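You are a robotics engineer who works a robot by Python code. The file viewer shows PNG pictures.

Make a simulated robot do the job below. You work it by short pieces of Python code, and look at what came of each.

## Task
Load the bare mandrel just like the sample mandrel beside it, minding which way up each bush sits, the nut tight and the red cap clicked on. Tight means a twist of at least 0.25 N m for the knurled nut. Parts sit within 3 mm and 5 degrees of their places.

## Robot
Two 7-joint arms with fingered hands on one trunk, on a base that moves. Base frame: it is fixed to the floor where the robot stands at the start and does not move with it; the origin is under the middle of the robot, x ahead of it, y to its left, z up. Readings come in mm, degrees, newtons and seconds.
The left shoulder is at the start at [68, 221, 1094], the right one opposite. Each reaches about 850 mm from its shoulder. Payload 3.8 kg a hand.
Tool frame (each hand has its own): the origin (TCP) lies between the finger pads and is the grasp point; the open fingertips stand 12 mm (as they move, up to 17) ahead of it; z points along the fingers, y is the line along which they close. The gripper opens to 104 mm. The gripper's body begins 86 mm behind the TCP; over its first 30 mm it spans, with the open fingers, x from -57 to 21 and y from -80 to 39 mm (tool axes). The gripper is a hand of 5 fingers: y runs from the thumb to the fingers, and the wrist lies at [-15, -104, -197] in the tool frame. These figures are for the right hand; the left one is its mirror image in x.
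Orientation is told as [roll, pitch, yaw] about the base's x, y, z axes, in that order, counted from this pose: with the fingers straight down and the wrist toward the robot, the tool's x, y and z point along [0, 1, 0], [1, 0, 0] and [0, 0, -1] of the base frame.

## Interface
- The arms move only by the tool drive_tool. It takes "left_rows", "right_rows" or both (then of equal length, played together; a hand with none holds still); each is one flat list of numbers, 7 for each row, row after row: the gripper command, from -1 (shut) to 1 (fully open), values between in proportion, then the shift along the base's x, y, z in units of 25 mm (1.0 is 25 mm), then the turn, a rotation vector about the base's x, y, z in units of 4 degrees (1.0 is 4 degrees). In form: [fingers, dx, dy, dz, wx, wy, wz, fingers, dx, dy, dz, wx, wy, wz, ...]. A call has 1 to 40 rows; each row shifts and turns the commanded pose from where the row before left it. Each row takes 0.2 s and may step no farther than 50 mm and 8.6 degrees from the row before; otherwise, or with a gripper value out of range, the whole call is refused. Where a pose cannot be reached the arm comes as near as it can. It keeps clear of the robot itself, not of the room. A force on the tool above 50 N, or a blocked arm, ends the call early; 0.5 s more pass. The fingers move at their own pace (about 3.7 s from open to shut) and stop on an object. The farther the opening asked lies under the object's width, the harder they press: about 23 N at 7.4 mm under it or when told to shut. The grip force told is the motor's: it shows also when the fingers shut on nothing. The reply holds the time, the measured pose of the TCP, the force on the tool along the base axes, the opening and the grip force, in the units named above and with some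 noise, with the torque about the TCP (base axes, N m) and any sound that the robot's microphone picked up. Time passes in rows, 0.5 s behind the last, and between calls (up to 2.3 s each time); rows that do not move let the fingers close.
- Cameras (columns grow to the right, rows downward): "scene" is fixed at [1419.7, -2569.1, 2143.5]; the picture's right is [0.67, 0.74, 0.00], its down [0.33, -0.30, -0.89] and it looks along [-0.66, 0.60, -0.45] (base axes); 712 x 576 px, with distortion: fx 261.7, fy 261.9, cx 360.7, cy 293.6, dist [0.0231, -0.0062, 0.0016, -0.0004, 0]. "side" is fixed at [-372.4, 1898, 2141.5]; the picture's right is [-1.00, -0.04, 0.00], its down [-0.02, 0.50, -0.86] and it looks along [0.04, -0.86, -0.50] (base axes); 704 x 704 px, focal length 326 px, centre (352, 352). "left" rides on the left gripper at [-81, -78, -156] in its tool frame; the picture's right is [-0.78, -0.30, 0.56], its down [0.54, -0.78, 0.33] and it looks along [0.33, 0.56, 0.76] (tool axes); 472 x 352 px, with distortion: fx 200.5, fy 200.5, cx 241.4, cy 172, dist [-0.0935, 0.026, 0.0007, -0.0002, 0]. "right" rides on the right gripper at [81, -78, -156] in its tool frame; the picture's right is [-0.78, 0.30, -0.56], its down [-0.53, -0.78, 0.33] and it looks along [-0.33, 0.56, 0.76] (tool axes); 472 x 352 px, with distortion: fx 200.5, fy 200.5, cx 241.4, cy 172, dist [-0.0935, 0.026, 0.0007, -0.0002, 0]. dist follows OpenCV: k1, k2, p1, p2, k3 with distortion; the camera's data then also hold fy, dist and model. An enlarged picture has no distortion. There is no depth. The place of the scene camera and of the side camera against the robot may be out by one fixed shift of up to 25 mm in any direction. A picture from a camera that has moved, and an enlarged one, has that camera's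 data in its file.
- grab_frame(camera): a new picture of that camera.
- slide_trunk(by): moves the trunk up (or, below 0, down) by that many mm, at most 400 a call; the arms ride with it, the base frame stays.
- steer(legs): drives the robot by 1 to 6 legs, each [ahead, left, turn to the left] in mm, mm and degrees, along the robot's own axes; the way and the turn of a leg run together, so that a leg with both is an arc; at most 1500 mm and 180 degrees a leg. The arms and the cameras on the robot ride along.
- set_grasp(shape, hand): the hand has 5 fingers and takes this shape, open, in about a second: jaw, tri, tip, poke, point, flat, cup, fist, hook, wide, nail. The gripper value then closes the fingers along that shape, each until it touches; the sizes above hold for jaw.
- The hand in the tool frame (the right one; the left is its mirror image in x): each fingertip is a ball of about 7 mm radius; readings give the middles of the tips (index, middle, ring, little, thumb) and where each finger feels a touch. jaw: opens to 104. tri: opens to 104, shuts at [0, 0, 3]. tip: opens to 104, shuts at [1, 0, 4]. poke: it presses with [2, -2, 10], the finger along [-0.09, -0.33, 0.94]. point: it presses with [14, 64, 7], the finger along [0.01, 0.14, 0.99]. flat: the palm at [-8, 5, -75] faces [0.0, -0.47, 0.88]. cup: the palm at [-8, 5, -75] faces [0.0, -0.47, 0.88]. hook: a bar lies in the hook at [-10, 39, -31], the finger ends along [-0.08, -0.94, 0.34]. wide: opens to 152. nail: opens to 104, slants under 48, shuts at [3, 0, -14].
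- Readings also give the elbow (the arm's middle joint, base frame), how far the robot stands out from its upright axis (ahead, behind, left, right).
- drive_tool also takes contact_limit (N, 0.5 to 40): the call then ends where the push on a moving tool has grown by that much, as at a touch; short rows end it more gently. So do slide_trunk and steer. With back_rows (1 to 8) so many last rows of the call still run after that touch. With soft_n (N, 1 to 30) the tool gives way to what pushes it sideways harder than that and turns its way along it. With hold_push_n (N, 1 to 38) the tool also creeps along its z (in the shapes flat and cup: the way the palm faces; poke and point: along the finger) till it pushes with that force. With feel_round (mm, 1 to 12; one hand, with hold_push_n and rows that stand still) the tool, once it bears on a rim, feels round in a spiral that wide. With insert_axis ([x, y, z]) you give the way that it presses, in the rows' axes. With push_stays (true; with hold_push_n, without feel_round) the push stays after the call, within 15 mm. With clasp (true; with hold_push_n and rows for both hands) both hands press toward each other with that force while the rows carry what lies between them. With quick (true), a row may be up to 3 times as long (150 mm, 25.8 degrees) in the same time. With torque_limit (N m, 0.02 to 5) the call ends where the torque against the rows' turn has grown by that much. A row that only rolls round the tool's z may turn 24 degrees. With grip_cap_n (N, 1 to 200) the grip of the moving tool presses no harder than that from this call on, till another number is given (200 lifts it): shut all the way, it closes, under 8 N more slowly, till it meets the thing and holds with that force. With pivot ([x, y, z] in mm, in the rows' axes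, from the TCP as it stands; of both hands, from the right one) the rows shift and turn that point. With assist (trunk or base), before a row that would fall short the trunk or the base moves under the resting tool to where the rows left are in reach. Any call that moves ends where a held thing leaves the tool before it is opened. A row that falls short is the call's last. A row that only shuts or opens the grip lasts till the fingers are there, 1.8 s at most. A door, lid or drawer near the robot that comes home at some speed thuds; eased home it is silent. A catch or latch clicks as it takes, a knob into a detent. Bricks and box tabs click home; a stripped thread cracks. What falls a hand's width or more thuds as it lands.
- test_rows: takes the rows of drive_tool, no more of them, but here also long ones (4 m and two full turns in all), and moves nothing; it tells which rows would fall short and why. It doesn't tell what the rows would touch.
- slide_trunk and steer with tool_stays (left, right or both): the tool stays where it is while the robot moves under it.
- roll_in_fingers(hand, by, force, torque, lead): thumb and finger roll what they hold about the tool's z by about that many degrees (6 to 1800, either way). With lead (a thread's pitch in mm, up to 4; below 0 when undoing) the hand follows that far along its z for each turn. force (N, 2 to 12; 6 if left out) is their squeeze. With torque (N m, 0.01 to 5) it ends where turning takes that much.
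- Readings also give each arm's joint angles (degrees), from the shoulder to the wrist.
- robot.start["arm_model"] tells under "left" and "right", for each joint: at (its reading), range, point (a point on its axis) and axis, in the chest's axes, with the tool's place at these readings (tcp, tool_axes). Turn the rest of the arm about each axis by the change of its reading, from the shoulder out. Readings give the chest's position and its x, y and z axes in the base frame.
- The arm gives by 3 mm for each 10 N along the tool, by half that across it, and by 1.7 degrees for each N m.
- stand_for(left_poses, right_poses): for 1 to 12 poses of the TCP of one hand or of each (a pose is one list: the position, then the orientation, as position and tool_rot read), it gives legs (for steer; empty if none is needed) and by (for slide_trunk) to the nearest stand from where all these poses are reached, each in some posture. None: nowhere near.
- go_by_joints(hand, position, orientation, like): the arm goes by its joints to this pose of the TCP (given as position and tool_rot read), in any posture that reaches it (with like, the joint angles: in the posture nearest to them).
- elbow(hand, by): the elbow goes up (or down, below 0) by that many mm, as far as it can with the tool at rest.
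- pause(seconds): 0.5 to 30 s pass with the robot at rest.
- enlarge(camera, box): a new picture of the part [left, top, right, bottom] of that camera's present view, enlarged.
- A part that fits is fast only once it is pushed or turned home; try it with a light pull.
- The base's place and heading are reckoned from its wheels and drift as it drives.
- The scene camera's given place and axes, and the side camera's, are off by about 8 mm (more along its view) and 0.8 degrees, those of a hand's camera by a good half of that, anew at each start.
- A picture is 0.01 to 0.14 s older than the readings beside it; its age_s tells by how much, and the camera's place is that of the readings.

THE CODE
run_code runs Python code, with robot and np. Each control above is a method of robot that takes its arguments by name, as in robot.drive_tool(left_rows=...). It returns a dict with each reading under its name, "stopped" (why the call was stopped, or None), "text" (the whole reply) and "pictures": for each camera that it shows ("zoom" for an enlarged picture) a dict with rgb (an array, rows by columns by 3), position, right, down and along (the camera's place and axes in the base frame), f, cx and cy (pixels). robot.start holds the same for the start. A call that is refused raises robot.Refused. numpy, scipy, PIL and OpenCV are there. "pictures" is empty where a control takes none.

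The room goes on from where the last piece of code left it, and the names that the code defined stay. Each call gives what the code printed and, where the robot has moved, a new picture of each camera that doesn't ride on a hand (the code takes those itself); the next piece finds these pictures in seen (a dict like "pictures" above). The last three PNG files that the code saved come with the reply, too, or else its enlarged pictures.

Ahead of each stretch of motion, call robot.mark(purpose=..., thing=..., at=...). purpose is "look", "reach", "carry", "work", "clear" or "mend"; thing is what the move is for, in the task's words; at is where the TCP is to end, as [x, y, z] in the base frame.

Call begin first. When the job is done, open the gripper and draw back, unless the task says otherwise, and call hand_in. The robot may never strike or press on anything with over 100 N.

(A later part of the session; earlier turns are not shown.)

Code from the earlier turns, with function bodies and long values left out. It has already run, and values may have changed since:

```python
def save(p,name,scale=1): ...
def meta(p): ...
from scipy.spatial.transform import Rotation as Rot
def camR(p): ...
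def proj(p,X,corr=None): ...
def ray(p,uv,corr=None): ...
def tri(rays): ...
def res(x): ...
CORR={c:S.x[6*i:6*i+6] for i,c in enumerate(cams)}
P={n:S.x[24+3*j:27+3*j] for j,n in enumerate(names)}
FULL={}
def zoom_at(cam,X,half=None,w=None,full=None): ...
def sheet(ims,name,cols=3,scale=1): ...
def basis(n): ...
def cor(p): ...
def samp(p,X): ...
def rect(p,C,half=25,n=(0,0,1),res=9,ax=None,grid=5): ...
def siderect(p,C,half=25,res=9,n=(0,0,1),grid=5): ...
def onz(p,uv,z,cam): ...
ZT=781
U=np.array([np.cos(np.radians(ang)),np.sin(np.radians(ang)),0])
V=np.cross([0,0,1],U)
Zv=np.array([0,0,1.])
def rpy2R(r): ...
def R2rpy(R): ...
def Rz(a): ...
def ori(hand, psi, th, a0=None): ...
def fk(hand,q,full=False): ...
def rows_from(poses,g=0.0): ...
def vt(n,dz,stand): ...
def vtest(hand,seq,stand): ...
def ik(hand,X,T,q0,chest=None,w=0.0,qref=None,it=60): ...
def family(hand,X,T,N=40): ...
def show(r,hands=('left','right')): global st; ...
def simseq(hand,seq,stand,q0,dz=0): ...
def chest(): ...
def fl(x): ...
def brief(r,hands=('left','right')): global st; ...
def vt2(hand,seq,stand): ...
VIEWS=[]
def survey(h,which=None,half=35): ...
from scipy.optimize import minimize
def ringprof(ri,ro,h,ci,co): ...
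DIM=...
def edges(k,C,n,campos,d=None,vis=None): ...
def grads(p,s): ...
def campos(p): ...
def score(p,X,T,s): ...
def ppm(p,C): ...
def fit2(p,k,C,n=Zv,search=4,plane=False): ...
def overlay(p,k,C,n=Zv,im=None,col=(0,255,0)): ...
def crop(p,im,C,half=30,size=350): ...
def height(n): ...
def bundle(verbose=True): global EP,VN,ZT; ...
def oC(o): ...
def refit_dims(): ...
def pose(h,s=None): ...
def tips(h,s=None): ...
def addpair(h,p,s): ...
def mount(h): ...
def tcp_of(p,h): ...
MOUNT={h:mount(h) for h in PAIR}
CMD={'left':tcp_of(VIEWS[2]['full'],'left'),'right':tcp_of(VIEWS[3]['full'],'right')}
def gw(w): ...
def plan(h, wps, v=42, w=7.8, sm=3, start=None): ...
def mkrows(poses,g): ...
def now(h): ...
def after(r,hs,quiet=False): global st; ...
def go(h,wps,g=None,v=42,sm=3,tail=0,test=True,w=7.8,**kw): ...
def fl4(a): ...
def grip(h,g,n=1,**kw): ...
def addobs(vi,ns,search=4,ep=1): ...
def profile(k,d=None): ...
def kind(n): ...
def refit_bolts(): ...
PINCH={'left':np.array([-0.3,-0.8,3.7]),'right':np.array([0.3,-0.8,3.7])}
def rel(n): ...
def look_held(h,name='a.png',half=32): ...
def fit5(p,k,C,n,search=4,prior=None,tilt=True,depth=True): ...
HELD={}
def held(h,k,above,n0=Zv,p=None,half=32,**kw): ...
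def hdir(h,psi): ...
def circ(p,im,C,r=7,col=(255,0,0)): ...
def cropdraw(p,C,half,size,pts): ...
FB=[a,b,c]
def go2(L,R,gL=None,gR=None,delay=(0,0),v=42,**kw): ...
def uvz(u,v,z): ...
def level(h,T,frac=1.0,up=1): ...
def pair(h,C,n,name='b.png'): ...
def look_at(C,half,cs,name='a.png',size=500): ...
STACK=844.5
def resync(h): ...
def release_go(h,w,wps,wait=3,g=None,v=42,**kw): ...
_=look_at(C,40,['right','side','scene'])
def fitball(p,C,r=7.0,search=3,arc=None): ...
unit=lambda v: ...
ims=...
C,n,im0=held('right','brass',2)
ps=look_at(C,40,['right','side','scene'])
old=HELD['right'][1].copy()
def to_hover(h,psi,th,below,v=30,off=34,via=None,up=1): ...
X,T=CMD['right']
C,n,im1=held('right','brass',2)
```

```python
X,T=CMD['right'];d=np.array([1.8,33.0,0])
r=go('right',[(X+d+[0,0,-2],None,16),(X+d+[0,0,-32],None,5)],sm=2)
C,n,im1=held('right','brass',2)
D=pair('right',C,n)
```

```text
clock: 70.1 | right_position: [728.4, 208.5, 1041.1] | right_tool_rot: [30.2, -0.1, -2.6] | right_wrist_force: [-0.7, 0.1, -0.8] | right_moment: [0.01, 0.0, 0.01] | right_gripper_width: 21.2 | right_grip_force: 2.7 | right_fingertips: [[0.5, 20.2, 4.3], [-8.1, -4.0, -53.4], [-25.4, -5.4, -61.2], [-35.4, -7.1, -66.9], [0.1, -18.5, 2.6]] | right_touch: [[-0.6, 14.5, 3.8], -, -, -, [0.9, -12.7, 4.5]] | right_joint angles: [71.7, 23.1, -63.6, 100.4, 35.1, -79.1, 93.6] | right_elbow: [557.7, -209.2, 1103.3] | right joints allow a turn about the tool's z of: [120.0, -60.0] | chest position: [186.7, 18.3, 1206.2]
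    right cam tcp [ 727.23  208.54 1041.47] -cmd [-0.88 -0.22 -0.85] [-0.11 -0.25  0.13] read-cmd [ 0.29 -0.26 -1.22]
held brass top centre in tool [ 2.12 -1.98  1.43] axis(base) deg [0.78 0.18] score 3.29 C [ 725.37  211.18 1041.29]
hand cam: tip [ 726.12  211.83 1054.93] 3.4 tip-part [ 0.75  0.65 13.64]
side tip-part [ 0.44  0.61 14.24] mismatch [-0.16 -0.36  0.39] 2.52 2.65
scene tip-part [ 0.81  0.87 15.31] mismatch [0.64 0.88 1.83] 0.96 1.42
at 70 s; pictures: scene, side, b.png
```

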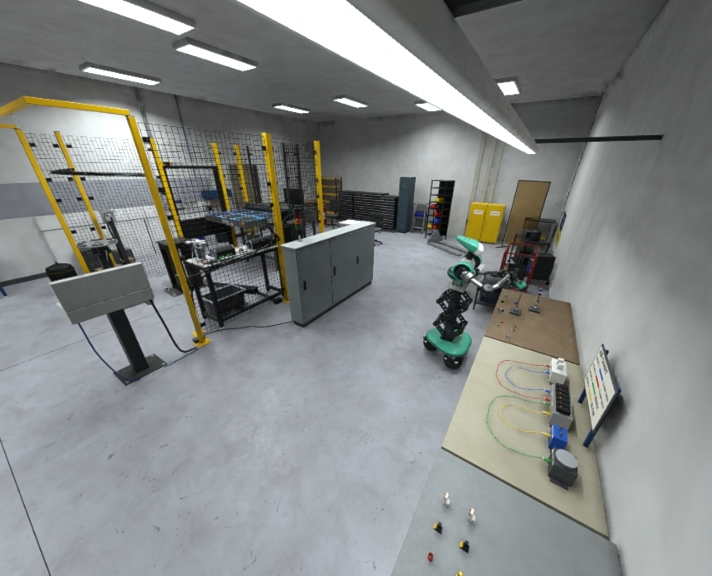

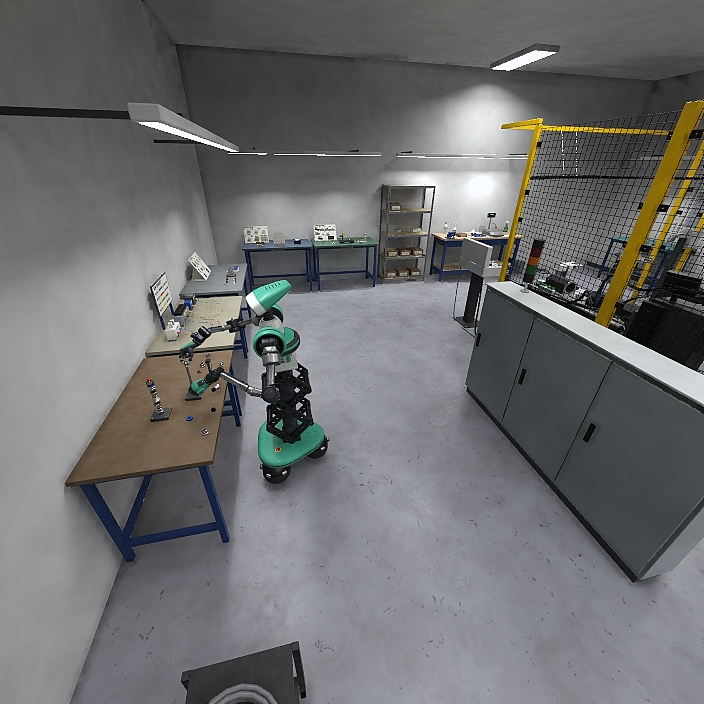

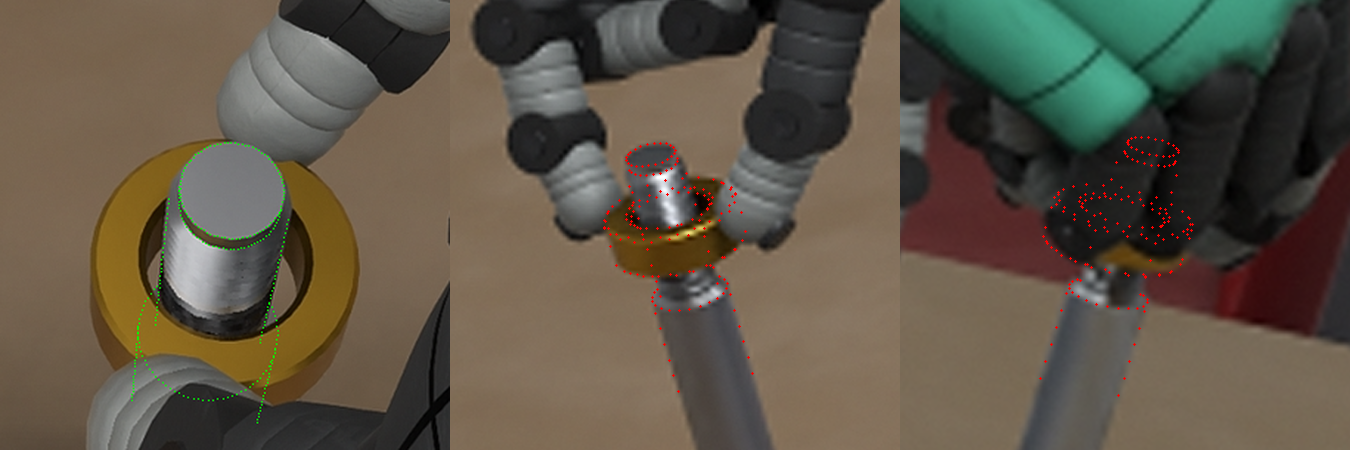

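```python
X,T=CMD['right'];d=np.array([.4,.6,0])
r=go('right',[(X+d+[0,0,-4],None),(X+d+[0,0,-24],None)],v=4,sm=1,contact_limit=2)
if not r['stopped']:
    X,T=CMD['right'];r=go('right',[(X+[-.6,-.3,-153],None,14),(X+[-.6,-.3,-162],None,4)],sm=2)
C,n,im1=held('right','brass',2)
ps=look_at(C-[0,0,10],45,['right','side','scene'])
```

```text
clock: 72.0 | right_position: [729.1, 209.7, 1017.5] | right_tool_rot: [30.2, -0.1, -2.6] | right_wrist_force: [0.4, -0.6, -1.0] | right_moment: [0.01, -0.01, -0.03] | right_gripper_width: 21.1 | right_grip_force: 3.4 | right_fingertips: [[0.1, 17.9, 3.8], [-8.1, -4.0, -53.4], [-25.4, -5.4, -61.2], [-35.4, -7.1, -66.9], [0.1, -18.5, 2.6]] | right_touch: [[-1.3, 14.0, 4.1], -, -, -, [1.2, -13.1, 3.9]] | right_joint angles: [70.3, 23.8, -65.7, 100.0, 33.5, -76.5, 94.8] | right_elbow: [550.9, -209.1, 1098.7] | right joints allow a turn about the tool's z of: [120.0, -60.0] | chest position: [186.8, 18.3, 1206.2]
    right cam tcp [ 728.52  210.6  1017.7 ] -cmd [ 0.01  1.24 -0.62] [-0.02 -0.12  0.28] read-cmd [ 0.59  0.34 -0.82]
clock: 75.3 | right_position: [727.8, 209.5, 855.5] | right_tool_rot: [30.4, -0.2, -2.5] | right_wrist_force: [0.7, 0.5, 1.3] | right_moment: [0.02, -0.04, 0.03] | right_gripper_width: 21.9 | right_grip_force: 3.1 | right_fingertips: [[0.1, 17.9, 3.8], [-8.1, -4.0, -53.4], [-25.4, -5.4, -61.2], [-35.4, -7.1, -66.9], [0.1, -18.5, 2.6]] | right_touch: [[-1.2, 13.0, 4.2], -, -, -, [1.9, -12.4, 3.4]] | right_joint angles: [57.3, 22.9, -74.0, 90.2, 18.4, -59.3, 100.6] | right_elbow: [521.9, -210.9, 1037.0] | right joints allow a turn about the tool's z of: [110.0, -140.0] | chest position: [186.8, 18.3, 1205.7]
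    right cam tcp [729.04 209.45 855.07] -cmd [ 1.13  0.39 -1.25] [ 0.01 -0.32  0.09] read-cmd [-0.11  0.44 -0.82]
held brass top centre in tool [ 2.5  -2.25  0.47] axis(base) deg [-0.23 -0.07] score 2.96 C [726.9  211.95 855.91]
at 75 s; pictures: scene, side, a.png
```

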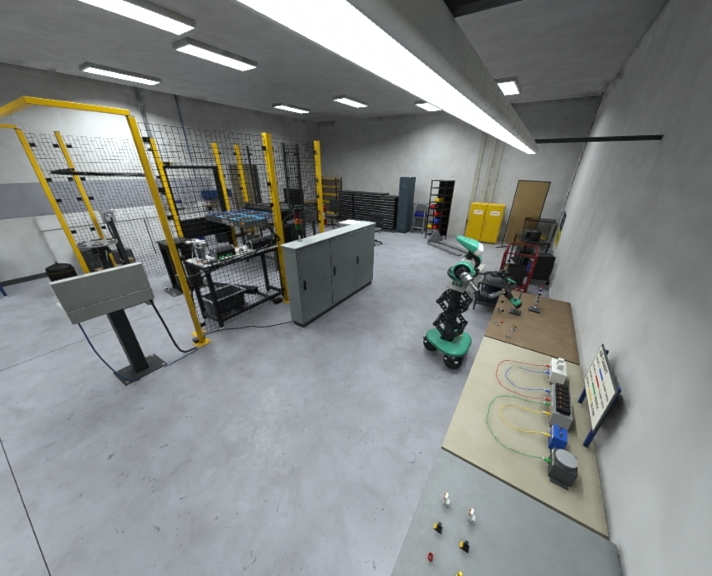

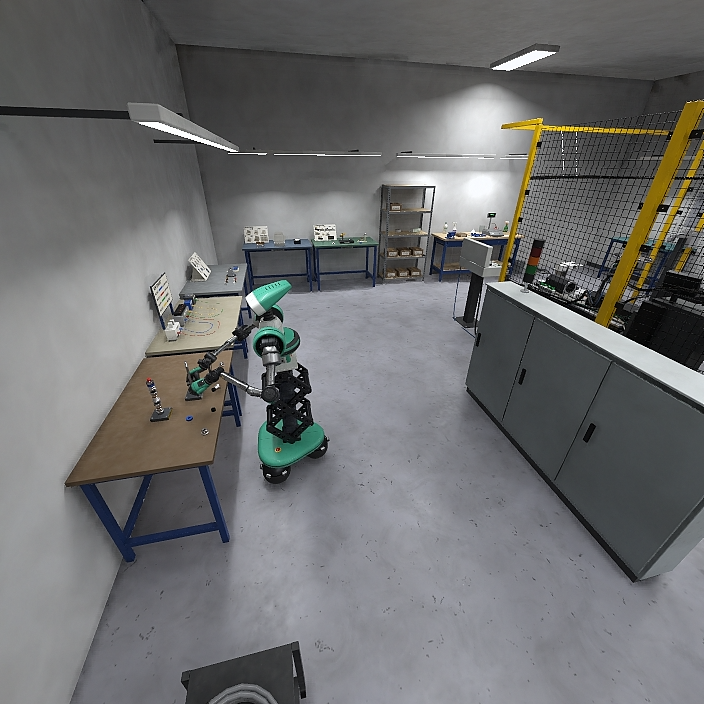

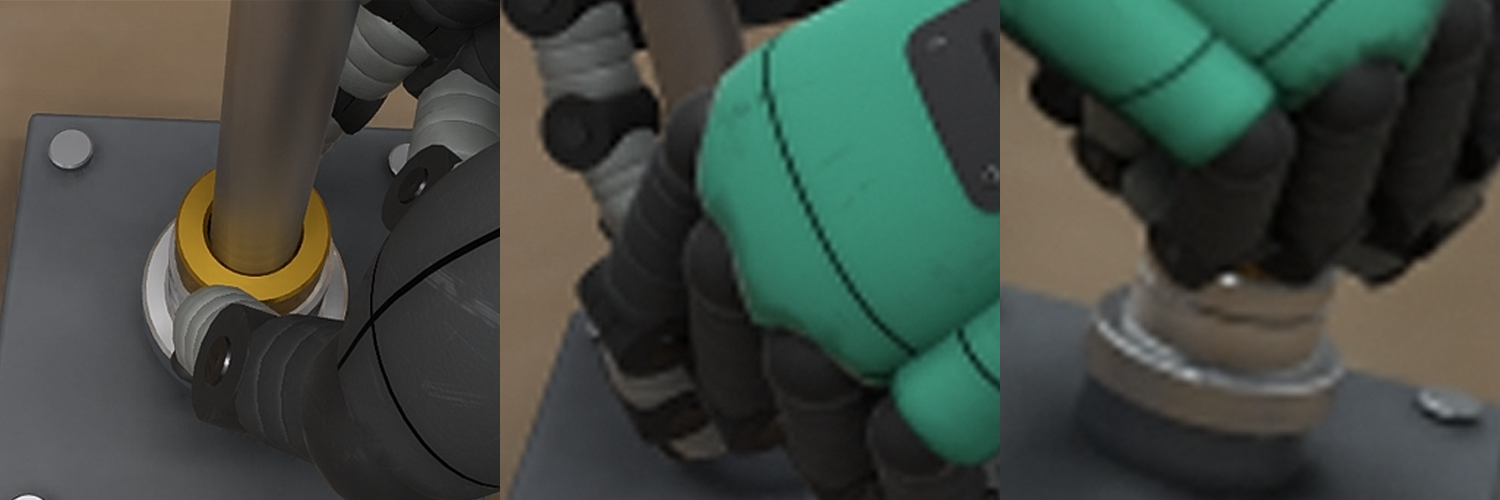

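```python
STACK=855.5
X,T=CMD['right'];hd=hdir('right',72)
T2=ori('right',50,25);G=P['b2']-[0,0,7.5]-T2@PINCH['right']
robot.mark(purpose='clear',thing='brass spacer',at=fl(G+[0,0,90]))
r=release_go('right',48,[(X-35*hd+[0,0,6],None,16),(X-100*hd+[0,0,25],None),(G+[0,0,90],T2)],wait=4)
Cg=np.array([612,125,800.])
FB=[zoom_at('side',Cg,half=40,full=FULL['side']),zoom_at('scene',Cg,half=40,full=FULL['scene']),FB[2]]
def fitN(ps,k,C,n,tilt=True):
    for sg in (1.5,.7,.25):
        na,nb,n=basis(n);vis=[edges(k,C,n,campos(p))[2] for p in ps]
        def get(x): return C+x[:3],unit(n+tilt*(x[3]*na+x[4]*nb)/20)
        r=minimize(lambda x:-np.mean([score(p,*edges(k,*get(x),campos(p),None,v)[:2],max(.8,sg*ppm(p,C))) for p,v in zip(ps,vis)]),np.zeros(5),method='Nelder-Mead',options=dict(initial_simplex=np.r_[np.zeros((1,5)),sg*np.eye(5)],xatol=.01,fatol=1e-4,maxfev=500))
        C,n=get(r.x)
    return C,n,-r.fun
def drawN(ps,k,C,n,name='a.png',half=45,size=500):
    sheet([cropdraw(p,C-10*n,half,size,proj(p,edges(k,C,n,campos(p))[0],cor(p))[::3]) for p in ps],name,cols=len(ps))
n0=np.array([np.cos(np.radians(58))*.964,np.sin(np.radians(58))*.964,-.267])
CF,nF,s=fitN(FB,'bush',np.array([620,138,ZT+14.5]),n0);print(CF,nF,s,np.degrees(np.arctan2(nF[1],nF[0])),np.degrees(np.arcsin(nF[2])))
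drawN(FB,'bush',CF,nF)
```

```text
clock: 80.1 | right_position: [834.6, -151.6, 896.2] | right_tool_rot: [25.1, 0.1, -24.6] | right_wrist_force: [-0.5, -0.4, -0.5] | right_moment: [-0.01, -0.01, 0.0] | right_gripper_width: 46.6 | right_grip_force: 0.1 | right_fingertips: [[-0.4, 31.0, 3.5], [-7.8, -3.5, -47.4], [-25.1, -8.0, -54.3], [-35.6, -9.1, -61.8], [0.1, -32.1, 2.8]] | right_joint angles: [55.7, 68.2, -64.9, 101.5, 38.6, -51.4, 94.3] | right_elbow: [453.5, -408.0, 1125.3] | right joints allow a turn about the tool's z of: [140.0, -40.0] | chest position: [185.6, 19.8, 1204.0]
    right cam tcp [ 834.34 -151.8   895.41] -cmd [-0.56 -0.53 -0.96] [0.23 0.03 0.02] read-cmd [-0.3  -0.33 -0.17]
[614.88 137.74 797.22] [ 0.66  0.68 -0.33] 2.631797990910574 46.022866608609576 -19.095520560088175
at 80 s; pictures: scene, side, a.png
```

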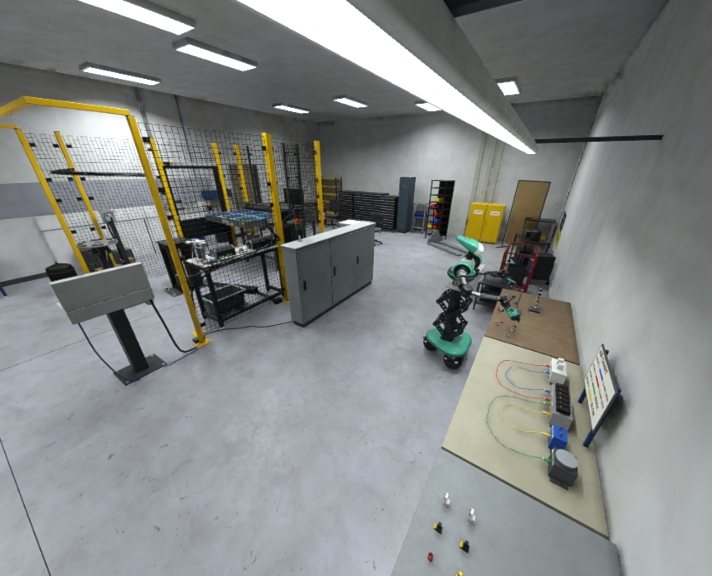

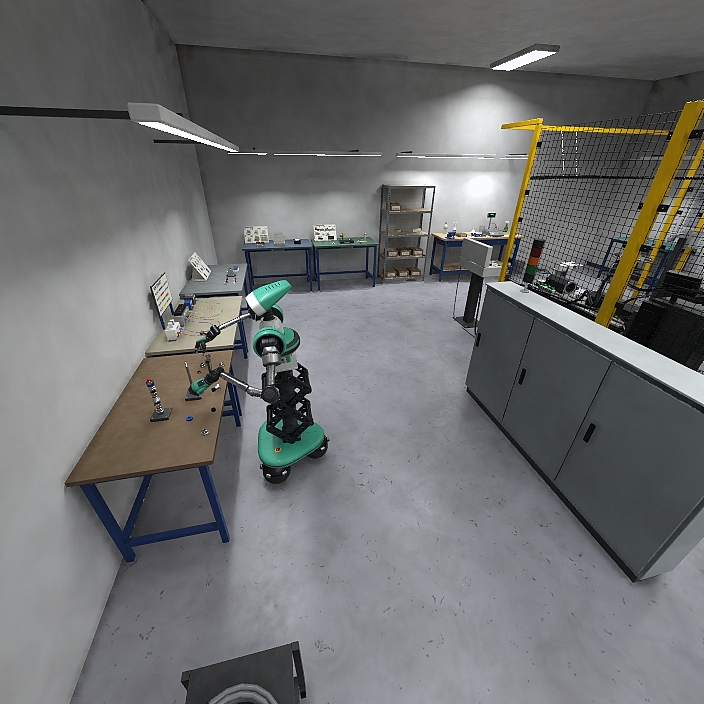

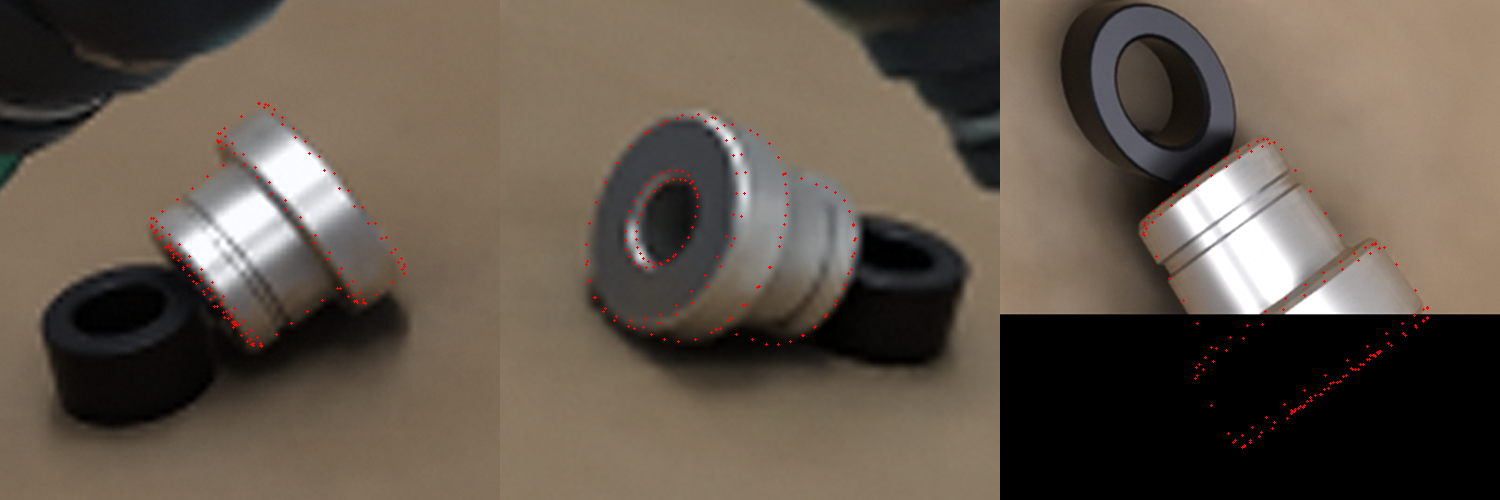

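```python
resync('left')
T=ori('left',148.5,-27);G=CF-23*nF-T@PINCH['left']
robot.mark(purpose='mend',thing='fallen bush',at=fl(G))
r=go('left',[(G+[0,0,70]+15*V,T),(G+[0,0,36],None,25)],g=gw(60))
ps=[zoom_at('left',CF-14*nF,half=36),zoom_at('side',CF,half=40,full=FULL['side']),zoom_at('scene',CF,half=40,full=FULL['scene'])]
C,n,s=fit5(ps[0],'bush',CF,nF);print(C,n,s,np.degrees(np.arctan2(n[1],n[0])),np.degrees(np.arcsin(n[2])))
drawN(ps,'bush',C,n)
a=survey('left',['m1','m2','m3','m4','s1','s2','s3','s4','blue','kB','brB','b2','cap']);print(list(a['z']));sheet([a['full']]+list(a['z'].values()),'b.png',cols=4,scale=.75)
```

```text
clock: 83.9 | left_position: [600.6, 118.6, 844.0] | left_tool_rot: [27.1, -0.2, -42.9] | left_wrist_force: [0.2, 0.2, -0.3] | left_moment: [-0.01, -0.01, 0.05] | left_gripper_width: 61.4 | left_grip_force: 0.0 | left_fingertips: [[0.0, 37.3, 3.8], [8.7, -3.5, -47.1], [25.3, -7.3, -54.3], [36.9, -7.7, -61.6], [-0.1, -37.5, 2.5]] | left_joint angles: [33.9, 28.9, -63.6, 119.1, 8.3, -70.8, 5.8] | left_elbow: [273.2, 393.8, 971.8] | left joints allow a turn about the tool's z of: [210.0, -110.0] | chest position: [185.7, 19.7, 1204.0]
    left cam tcp [600.98 118.11 844.01] -cmd [ 0.58 -1.    0.46] [-0.09 -0.2   0.06] read-cmd [ 0.2  -0.5   0.46]
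[614.06 141.61 799.26] [ 0.64  0.72 -0.26] 3.6936462526414737 48.16969879946895 -15.093941727277473
['m1', 'm2', 'm3', 'm4', 's1', 's2', 's3', 's4', 'brB', 'b2', 'cap']
at 84 s; pictures: scene, side, a.png, b.png
```

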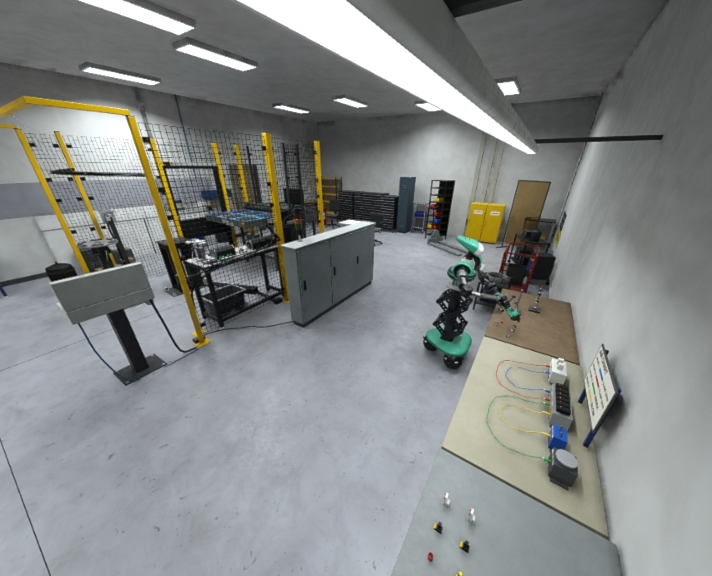

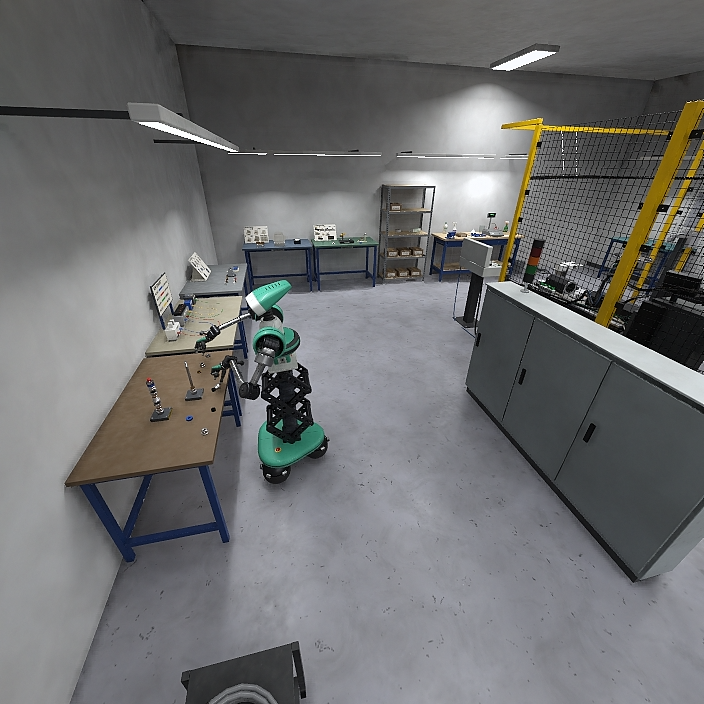

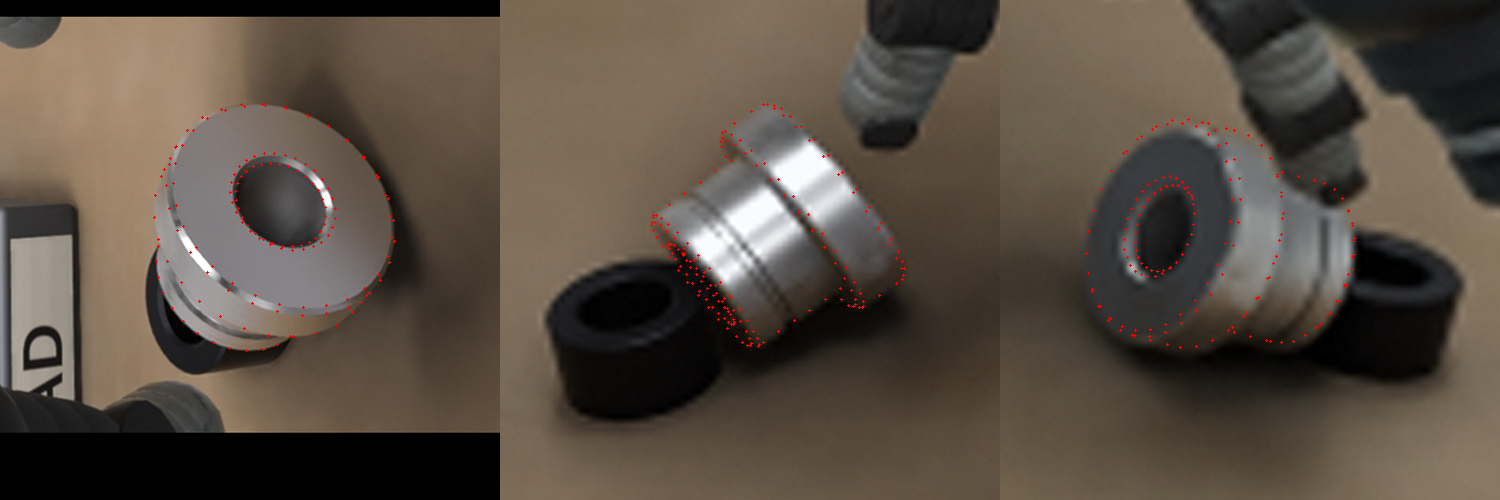

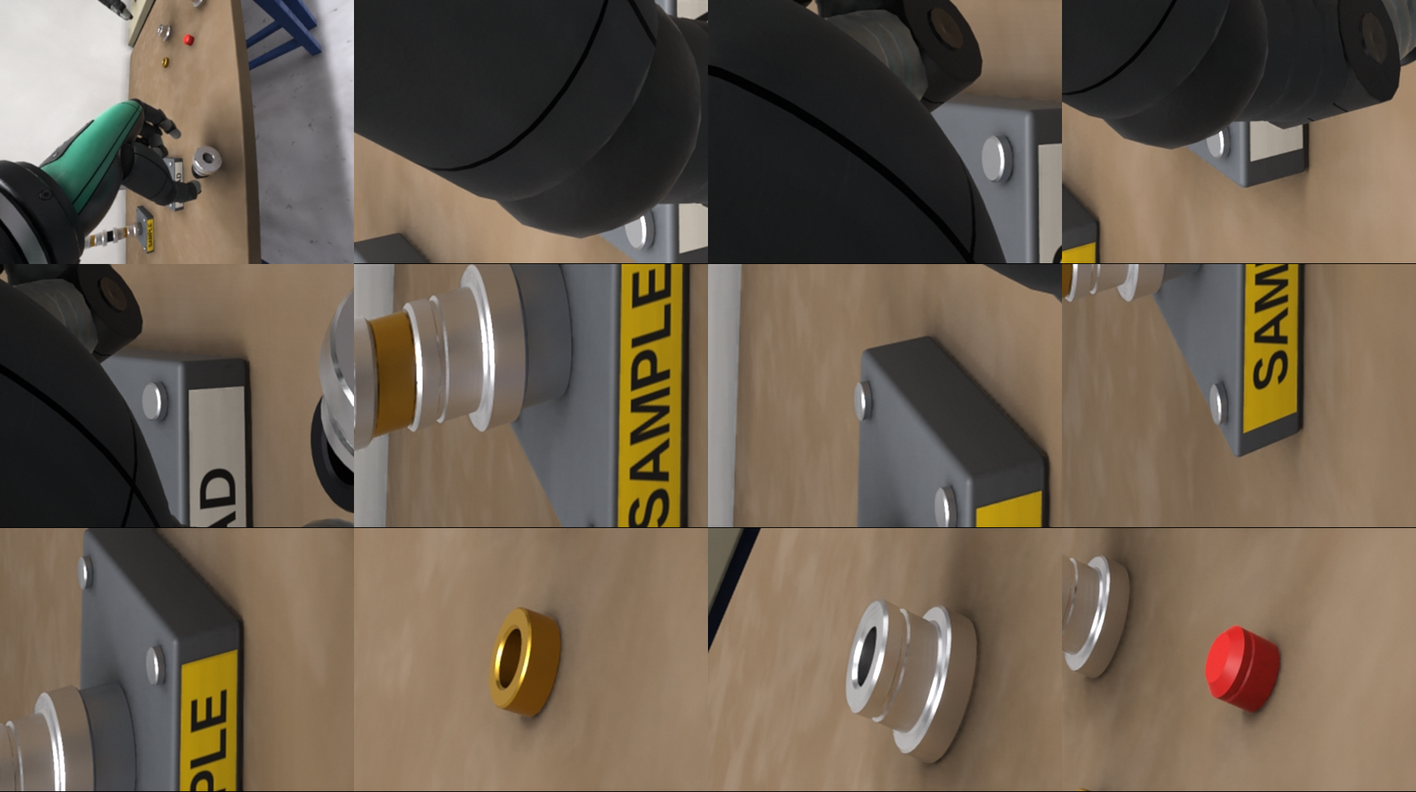

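```python
OLD={c:CORR[c].copy() for c in CORR}
ims=addobs(-1,['m4','s3','s4','brB','b2','cap']);bundle(False);print(VN[str(len(VIEWS)-1)],ZT,P['top'],CORR['left'],CORR['right'])
def tool2cam(h,pt,co):
    o,R=MOUNT[h];return Rot.from_rotvec(np.radians(co[3:])).apply(R@(np.array(pt)-o)-co[:3])
def cam2tool(h,Y,co):
    o,R=MOUNT[h];return o+R.T@(Rot.from_rotvec(np.radians(co[3:])).inv().apply(Y)+co[:3])
YBALL_R=tool2cam('right',[3.0,-2.3,0.25],OLD['right'])
print('right balls now',cam2tool('right',YBALL_R,CORR['right']))
X,T,f=now('left');ims=[]
for t,rr in (([0,37.3,3.8],6.8),([0,-37.5,2.7],7.4)):
    pp=[zoom_at('left',X+T@t,half=18),zoom_at('side',X+T@t,half=30,full=FULL['side']),zoom_at('scene',X+T@t,half=30,full=FULL['scene'])]
    o=[fitball(p,X+T@t,rr,search=4,arc=T@[0,-np.sign(t[1])*.6,.8]) for p in pp]
    B=tri([(campos(p),unit(c-campos(p))) for p,(c,s) in zip(pp,o)]);print('tool',(B-X)@T,(o[0][0]-X)@T,[s for c,s in o])
    ims+=[cropdraw(p,c,16,350,circ(p,None,c,rr)) for p,(c,s) in zip(pp,o)]
sheet(ims,'a.png',cols=3)
```

```text
m4 [0.18 1.71 1.48] 4.01
s3 [0.14 0.59 1.93] 3.86
s4 [0.09 0.8  1.93] 3.57
brB [0.76 0.77 1.17] 4.12
b2 [0.66 0.46 1.14] 3.75
cap [0.82 0.7  0.74] 3.63
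[ 0.39 -0.32  0.51  0.06 -0.04  0.06] 783.3295288396697 [ 726.95  212.73 1054.92] [-2.26  0.82  1.26  0.04  0.13  0.13] [ 1.23 -0.09  0.99  0.1   0.08 -0.03]
right balls now [ 3.41 -1.66  0.48]
tool [ 0.47 36.06  1.93] [ 1.22 36.82  3.54] [np.float64(4.9805805934827365), np.float64(3.8145567473976314), np.float64(3.8762118884495713)]
tool [ -0.55 -39.93   0.57] [  0.78 -38.48   2.56] [np.float64(3.9042691814229924), np.float64(2.536620563713343), np.float64(3.852193438726344)]
at 84 s; pictures: a.png
```

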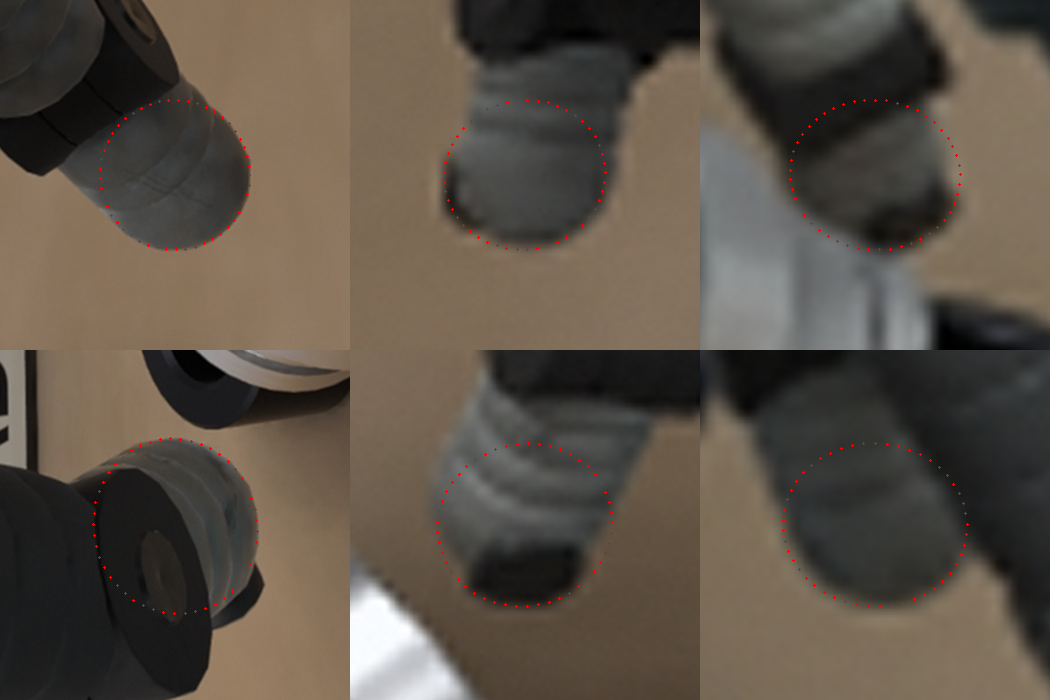

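```python
PINCH['left']=np.array([0.2,-1.8,2.0]);PINCH['right']=np.array([2.2,-1.5,1.7])
C,n,s=fit5(ps[0],'bush',CF,nF);print(C,n,s)
Xc,Tc,f=now('left');X,T=CMD['left'];d=C-23*n-(Xc+Tc@PINCH['left']);print(d,'axis.y',n@Tc[:,1],(C-23*n)[2]-ZT)
T2=Rz(1.0)@T
r=go('left',[(X+d,T2)],v=16,sm=2)
C,n,im0=held('left','bush',23,n0=n,half=36);Xc,Tc,f=now('left');e=(C-23*n-Xc)@Tc-PINCH['left'];print('err tool',e)
assert np.hypot(e[0],e[2])<1.8
r=grip('left',-1,grip_cap_n=5.5)
C,n,im1=held('left','bush',23,n0=n,half=36);sheet([im0,im1],'b.png',cols=2)
ps=look_at(C-14*n,45,['left','side','scene'])
```

```text
[614.81 140.74 798.61] [ 0.64  0.72 -0.26] 3.6928902338383014
[ -0.42   4.08 -37.7 ] axis.y -0.022470326224548226 21.281341177127956
clock: 85.0 | left_position: [598.5, 123.4, 805.4] | left_tool_rot: [27.0, -0.2, -42.0] | left_wrist_force: [-1.6, 0.1, 0.6] | left_moment: [0.0, 0.0, -0.01] | left_gripper_width: 61.4 | left_grip_force: 0.0 | left_fingertips: [[0.0, 37.3, 3.8], [8.7, -3.5, -47.1], [25.3, -7.3, -54.3], [36.9, -7.7, -61.6], [-0.1, -37.5, 2.5]] | left_joint angles: [31.8, 29.7, -65.7, 115.1, 4.7, -65.6, 8.4] | left_elbow: [266.9, 393.4, 970.9] | left joints allow a turn about the tool's z of: [220.0, -110.0] | chest position: [185.6, 19.6, 1204.3]
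    left cam tcp [600.29 122.57 806.03] -cmd [ 0.31 -0.61  0.18] [-0.14 -0.08  0.13] read-cmd [-1.48  0.22 -0.45]
held bush top centre in tool [17.19 -0.85 18.31] axis(base) deg [36.73 41.43] score 3.72 C [615.5  140.66 797.49]
err tool [-0.14  1.16  0.96]
clock: 86.9 | left_position: [598.8, 123.3, 805.6] | left_tool_rot: [27.0, -0.3, -42.0] | left_wrist_force: [0.1, -0.7, 0.2] | left_mean force: [-0.09, -0.08, 0.14] | left_moment: [0.0, 0.03, 0.03] | left_gripper_width: 33.4 | left_grip_force: 5.7 | left_fingertips: [[-0.5, 23.5, 4.3], [8.6, -3.8, -51.5], [25.0, -6.1, -59.4], [36.0, -8.0, -65.4], [0.3, -26.2, 2.4]] | left_touch: [[-0.2, 18.0, 3.7], -, -, -, [0.2, -20.3, 3.1]] | left_joint angles: [31.9, 29.7, -65.7, 115.0, 4.6, -65.6, 8.4] | left_elbow: [266.9, 393.4, 970.9] | left joints allow a turn about the tool's z of: [220.0, -110.0] | chest position: [185.5, 19.6, 1204.3]
    left cam tcp [600.58 122.58 806.17] -cmd [ 0.6  -0.6   0.32] [-0.16 -0.13  0.14] read-cmd [-1.18  0.12 -0.25]
held bush top centre in tool [17.47 -2.36 18.89] axis(base) deg [37.32 40.77] score 3.35 C [615.02 142.06 797.25]
at 87 s; pictures: scene, side, b.png, a.png
```

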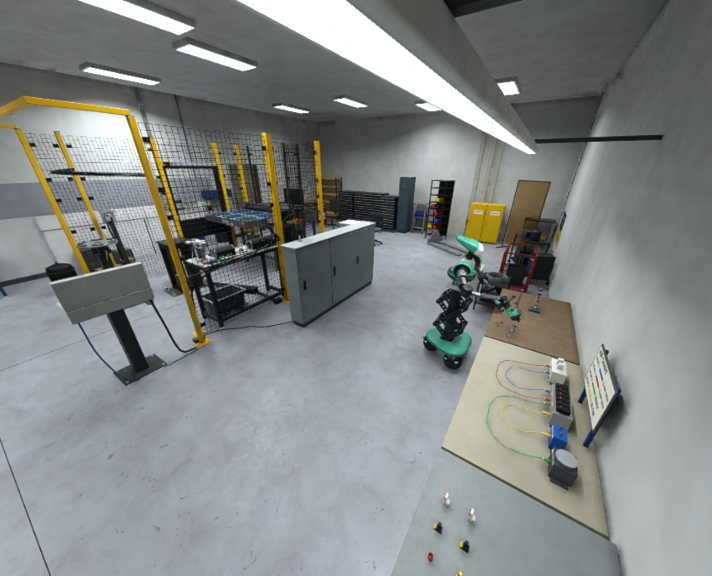

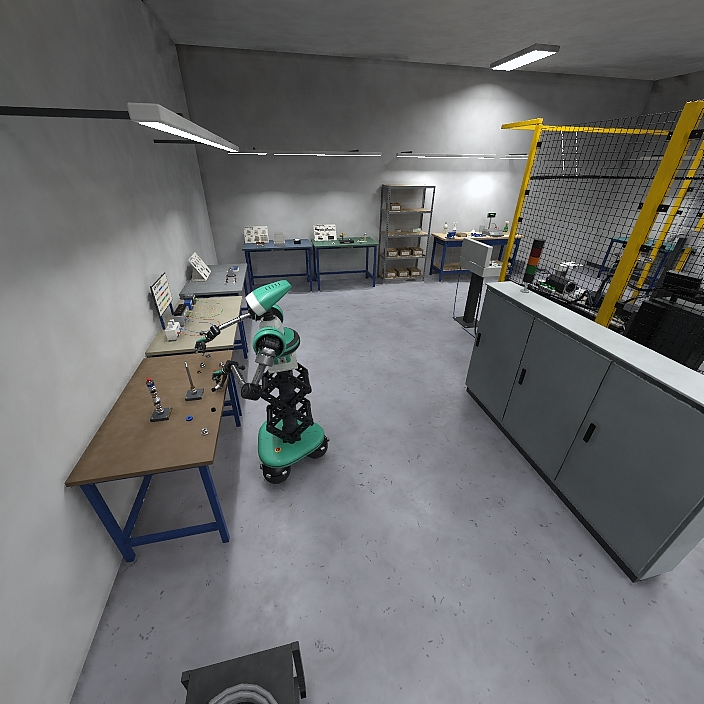

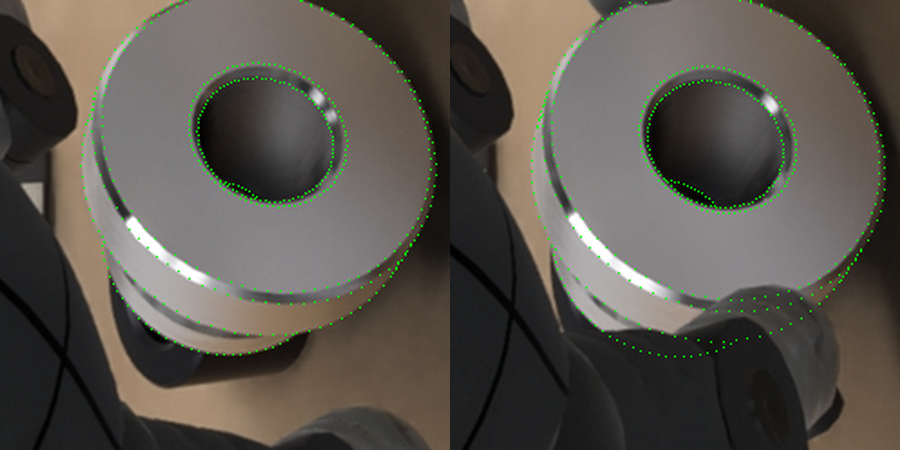

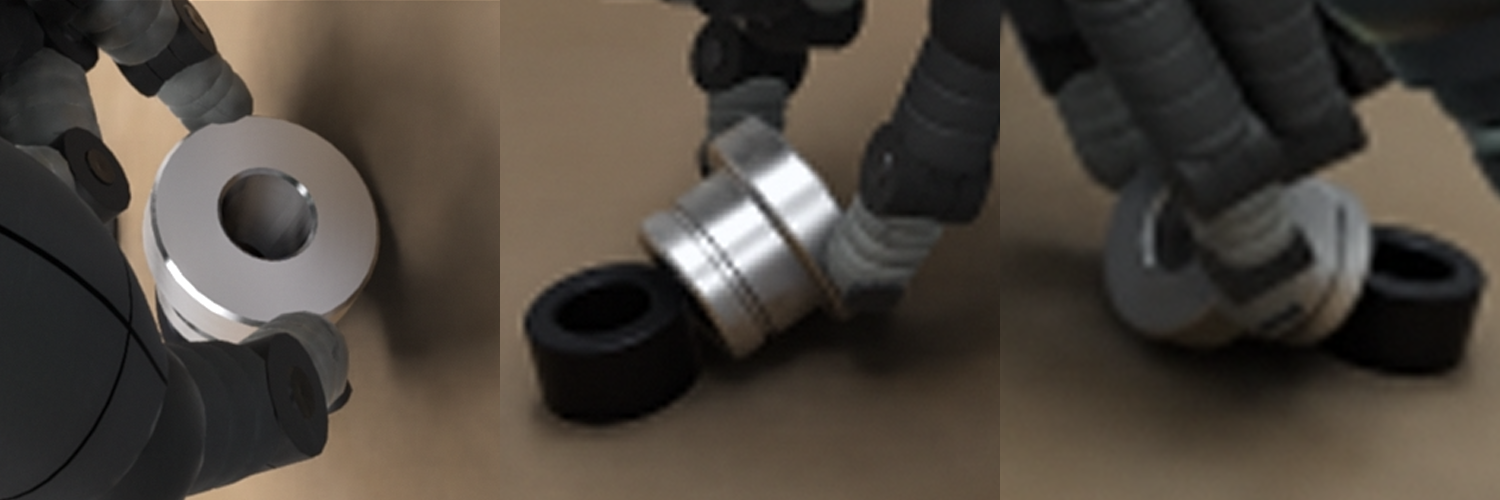

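```python
def held2(h,half=36,**kw):
    k,c,nn=HELD[h];X,T,f=now(h);C=X+T@c;n=T@nn;m=C-n*(DIM[k][2] if k!='cap' else 16)/2
    p=zoom_at(h,m,half=half,full=f);C,n,s=fit5(p,k,C,n,**kw);HELD[h]=(k,(C-X)@T,n@T)
    print('held',k,'in tool',HELD[h][1],'moved',HELD[h][1]-c,'turned',np.degrees(np.cross(nn,HELD[h][2])),'axis(base)',np.degrees(n[:2]),'score',round(s,2),'C',C)
    return C,n,crop(p,overlay(p,k,C,n),m,30,450)
X,T=CMD['left']
robot.mark(purpose='carry',thing='second bush, flange up',at=fl(np.r_[P['top'][:2],STACK+25]))
r=go('left',[(X+[-1.5,-1.8,8],None)],v=4,sm=1.5)
C,n,im1=held2('left');sheet([im1],'b.png',cols=1)
ps=look_at(C-14*n,45,['left','side','scene'])
```

```text
clock: 88.1 | left_position: [599.1, 120.4, 813.5] | left_tool_rot: [27.0, -0.3, -42.0] | left_wrist_force: [0.4, -0.4, -0.9] | left_moment: [-0.02, 0.02, 0.0] | left_gripper_width: 32.7 | left_grip_force: 5.6 | left_fingertips: [[-0.5, 23.5, 4.3], [8.8, -2.8, -58.1], [24.4, -5.8, -64.0], [37.3, -6.3, -70.3], [-0.3, -24.6, 2.6]] | left_touch: [[-0.8, 19.0, 4.0], -, -, -, [0.3, -19.6, 3.3]] | left_joint angles: [32.2, 29.5, -65.4, 116.0, 5.1, -66.9, 8.2] | left_elbow: [266.5, 393.6, 971.9] | left joints allow a turn about the tool's z of: [220.0, -110.0] | chest position: [185.7, 19.7, 1204.3]
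    left cam tcp [598.85 120.5  814.68] -cmd [ 0.37 -0.87  0.84] [-0.1  -0.12  0.14] read-cmd [ 0.62 -0.98 -0.35]
held bush in tool [14.73 -2.35 21.68] moved [-2.75  0.01  2.79] turned [ 0.27 -7.75 -0.23] axis(base) [35.36 39.12] score 3.25 C [612.5  139.11 802.05]
at 88 s; pictures: scene, side, b.png, a.png
```

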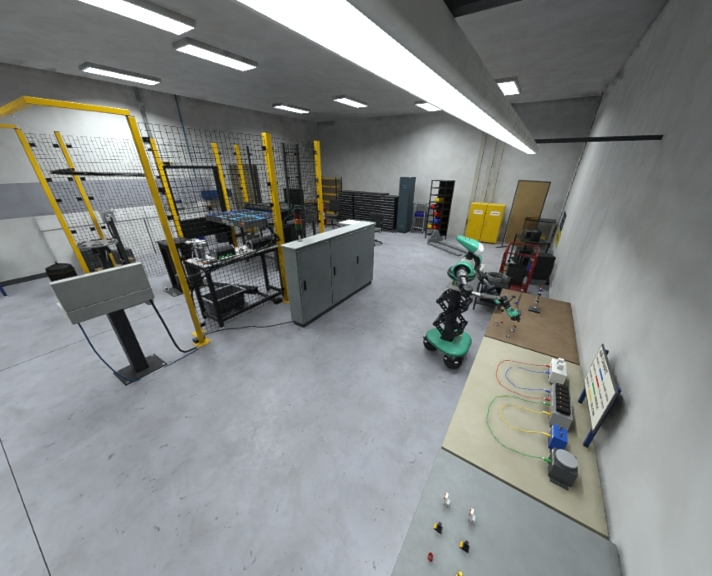

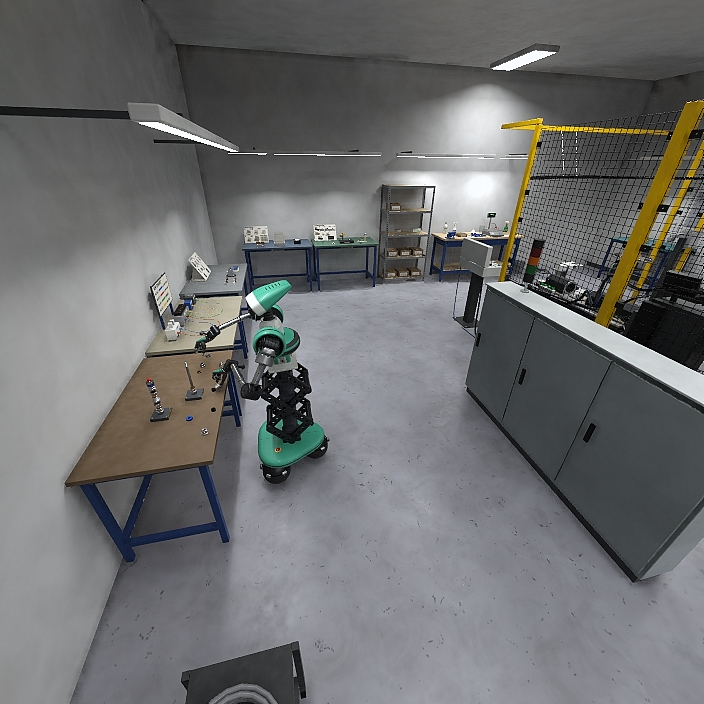

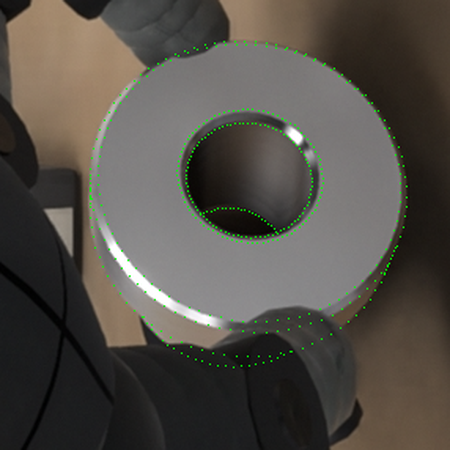

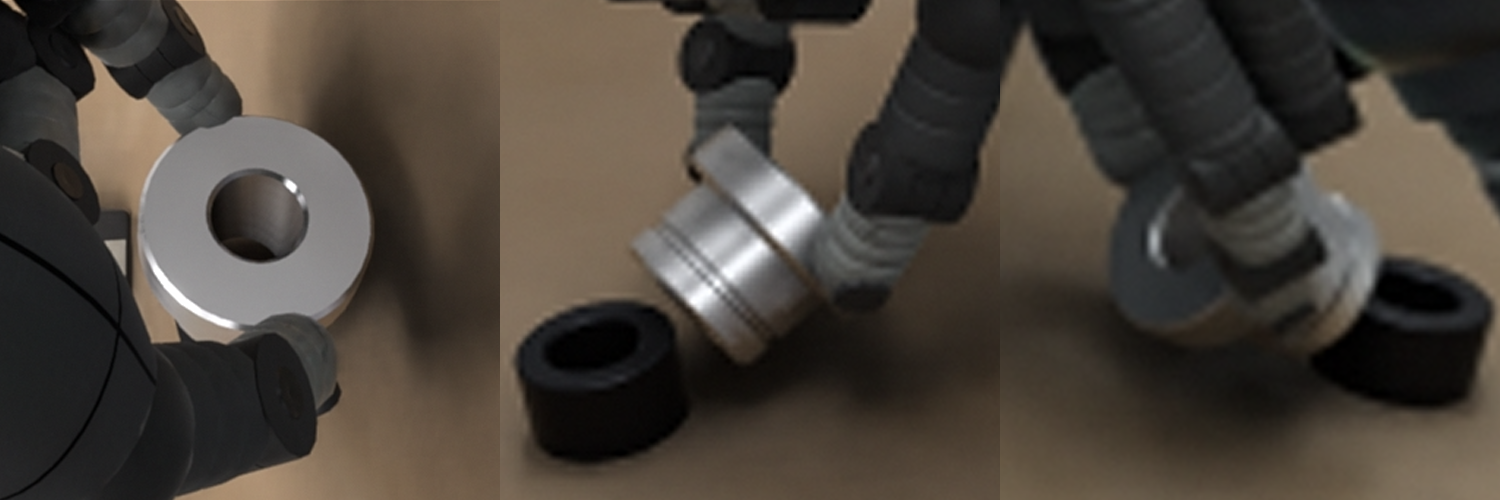

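```python
C,n,im1=held2('left')
```

```text
held bush in tool [14.74 -2.45 21.78] moved [ 0.02 -0.1   0.1 ] turned [ 0.19 -0.09 -0.16] axis(base) [35.16 39.26] score 3.22 C [612.47 139.22 801.97]
at 88 s; pictures: 465_zoom.png
```

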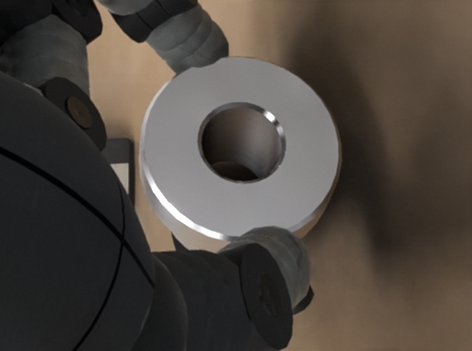

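```python
X,T=CMD['left']
r=to_hover('left',68,40,0,v=28,off=38,up=-1,via=[(X+[0,0,30],ori('left',140,-2),12),(uvz(660,25,900),ori('left',105,30),26)])
C,n,im1=held2('left')
D=pair('left',C,n)
```

```text
clock: 92.5 | left_position: [705.0, 246.3, 1090.4] | left_tool_rot: [-39.9, -0.2, 37.2] | left_wrist_force: [0.5, -1.1, 0.0] | left_moment: [-0.01, 0.03, -0.01] | left_gripper_width: 32.5 | left_grip_force: 5.3 | left_fingertips: [[-0.5, 23.5, 4.3], [8.8, -2.8, -58.1], [25.7, -5.0, -65.8], [37.3, -6.3, -70.3], [-0.3, -26.0, 2.8]] | left_touch: [[0.0, 19.1, 4.0], -, -, -, [-1.2, -20.5, 2.9]] | left_joint angles: [43.6, 25.7, -23.0, 117.6, 29.7, -87.7, 74.3] | left_elbow: [323.4, 405.9, 1010.2] | left joints allow a turn about the tool's z of: [230.0, -100.0] | chest position: [185.8, 19.7, 1204.2]
    left cam tcp [ 704.71  245.67 1089.8 ] -cmd [ 0.55 -0.81 -0.29] [-0.01  0.03  0.08] read-cmd [ 0.84 -0.18  0.3 ]
held bush in tool [18.   -1.94 19.51] moved [ 3.26  0.51 -2.27] turned [-0.81  8.26  0.72] axis(base) [-4.19  7.21] score 2.6 C [ 702.46  245.59 1063.29]
hand cam: tip [ 726.09  211.66 1054.92] 4.09 tip-part [ 23.63 -33.92  -8.37]
side tip-part [ 24.27 -34.1  -10.05] mismatch [-0.13  0.66 -1.17] 1.21 1.67
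scene tip-part [ 23.76 -33.94  -8.94] mismatch [ 0.06 -0.2  -0.56] 3.85 3.45
at 93 s; pictures: scene, side, b.png
```

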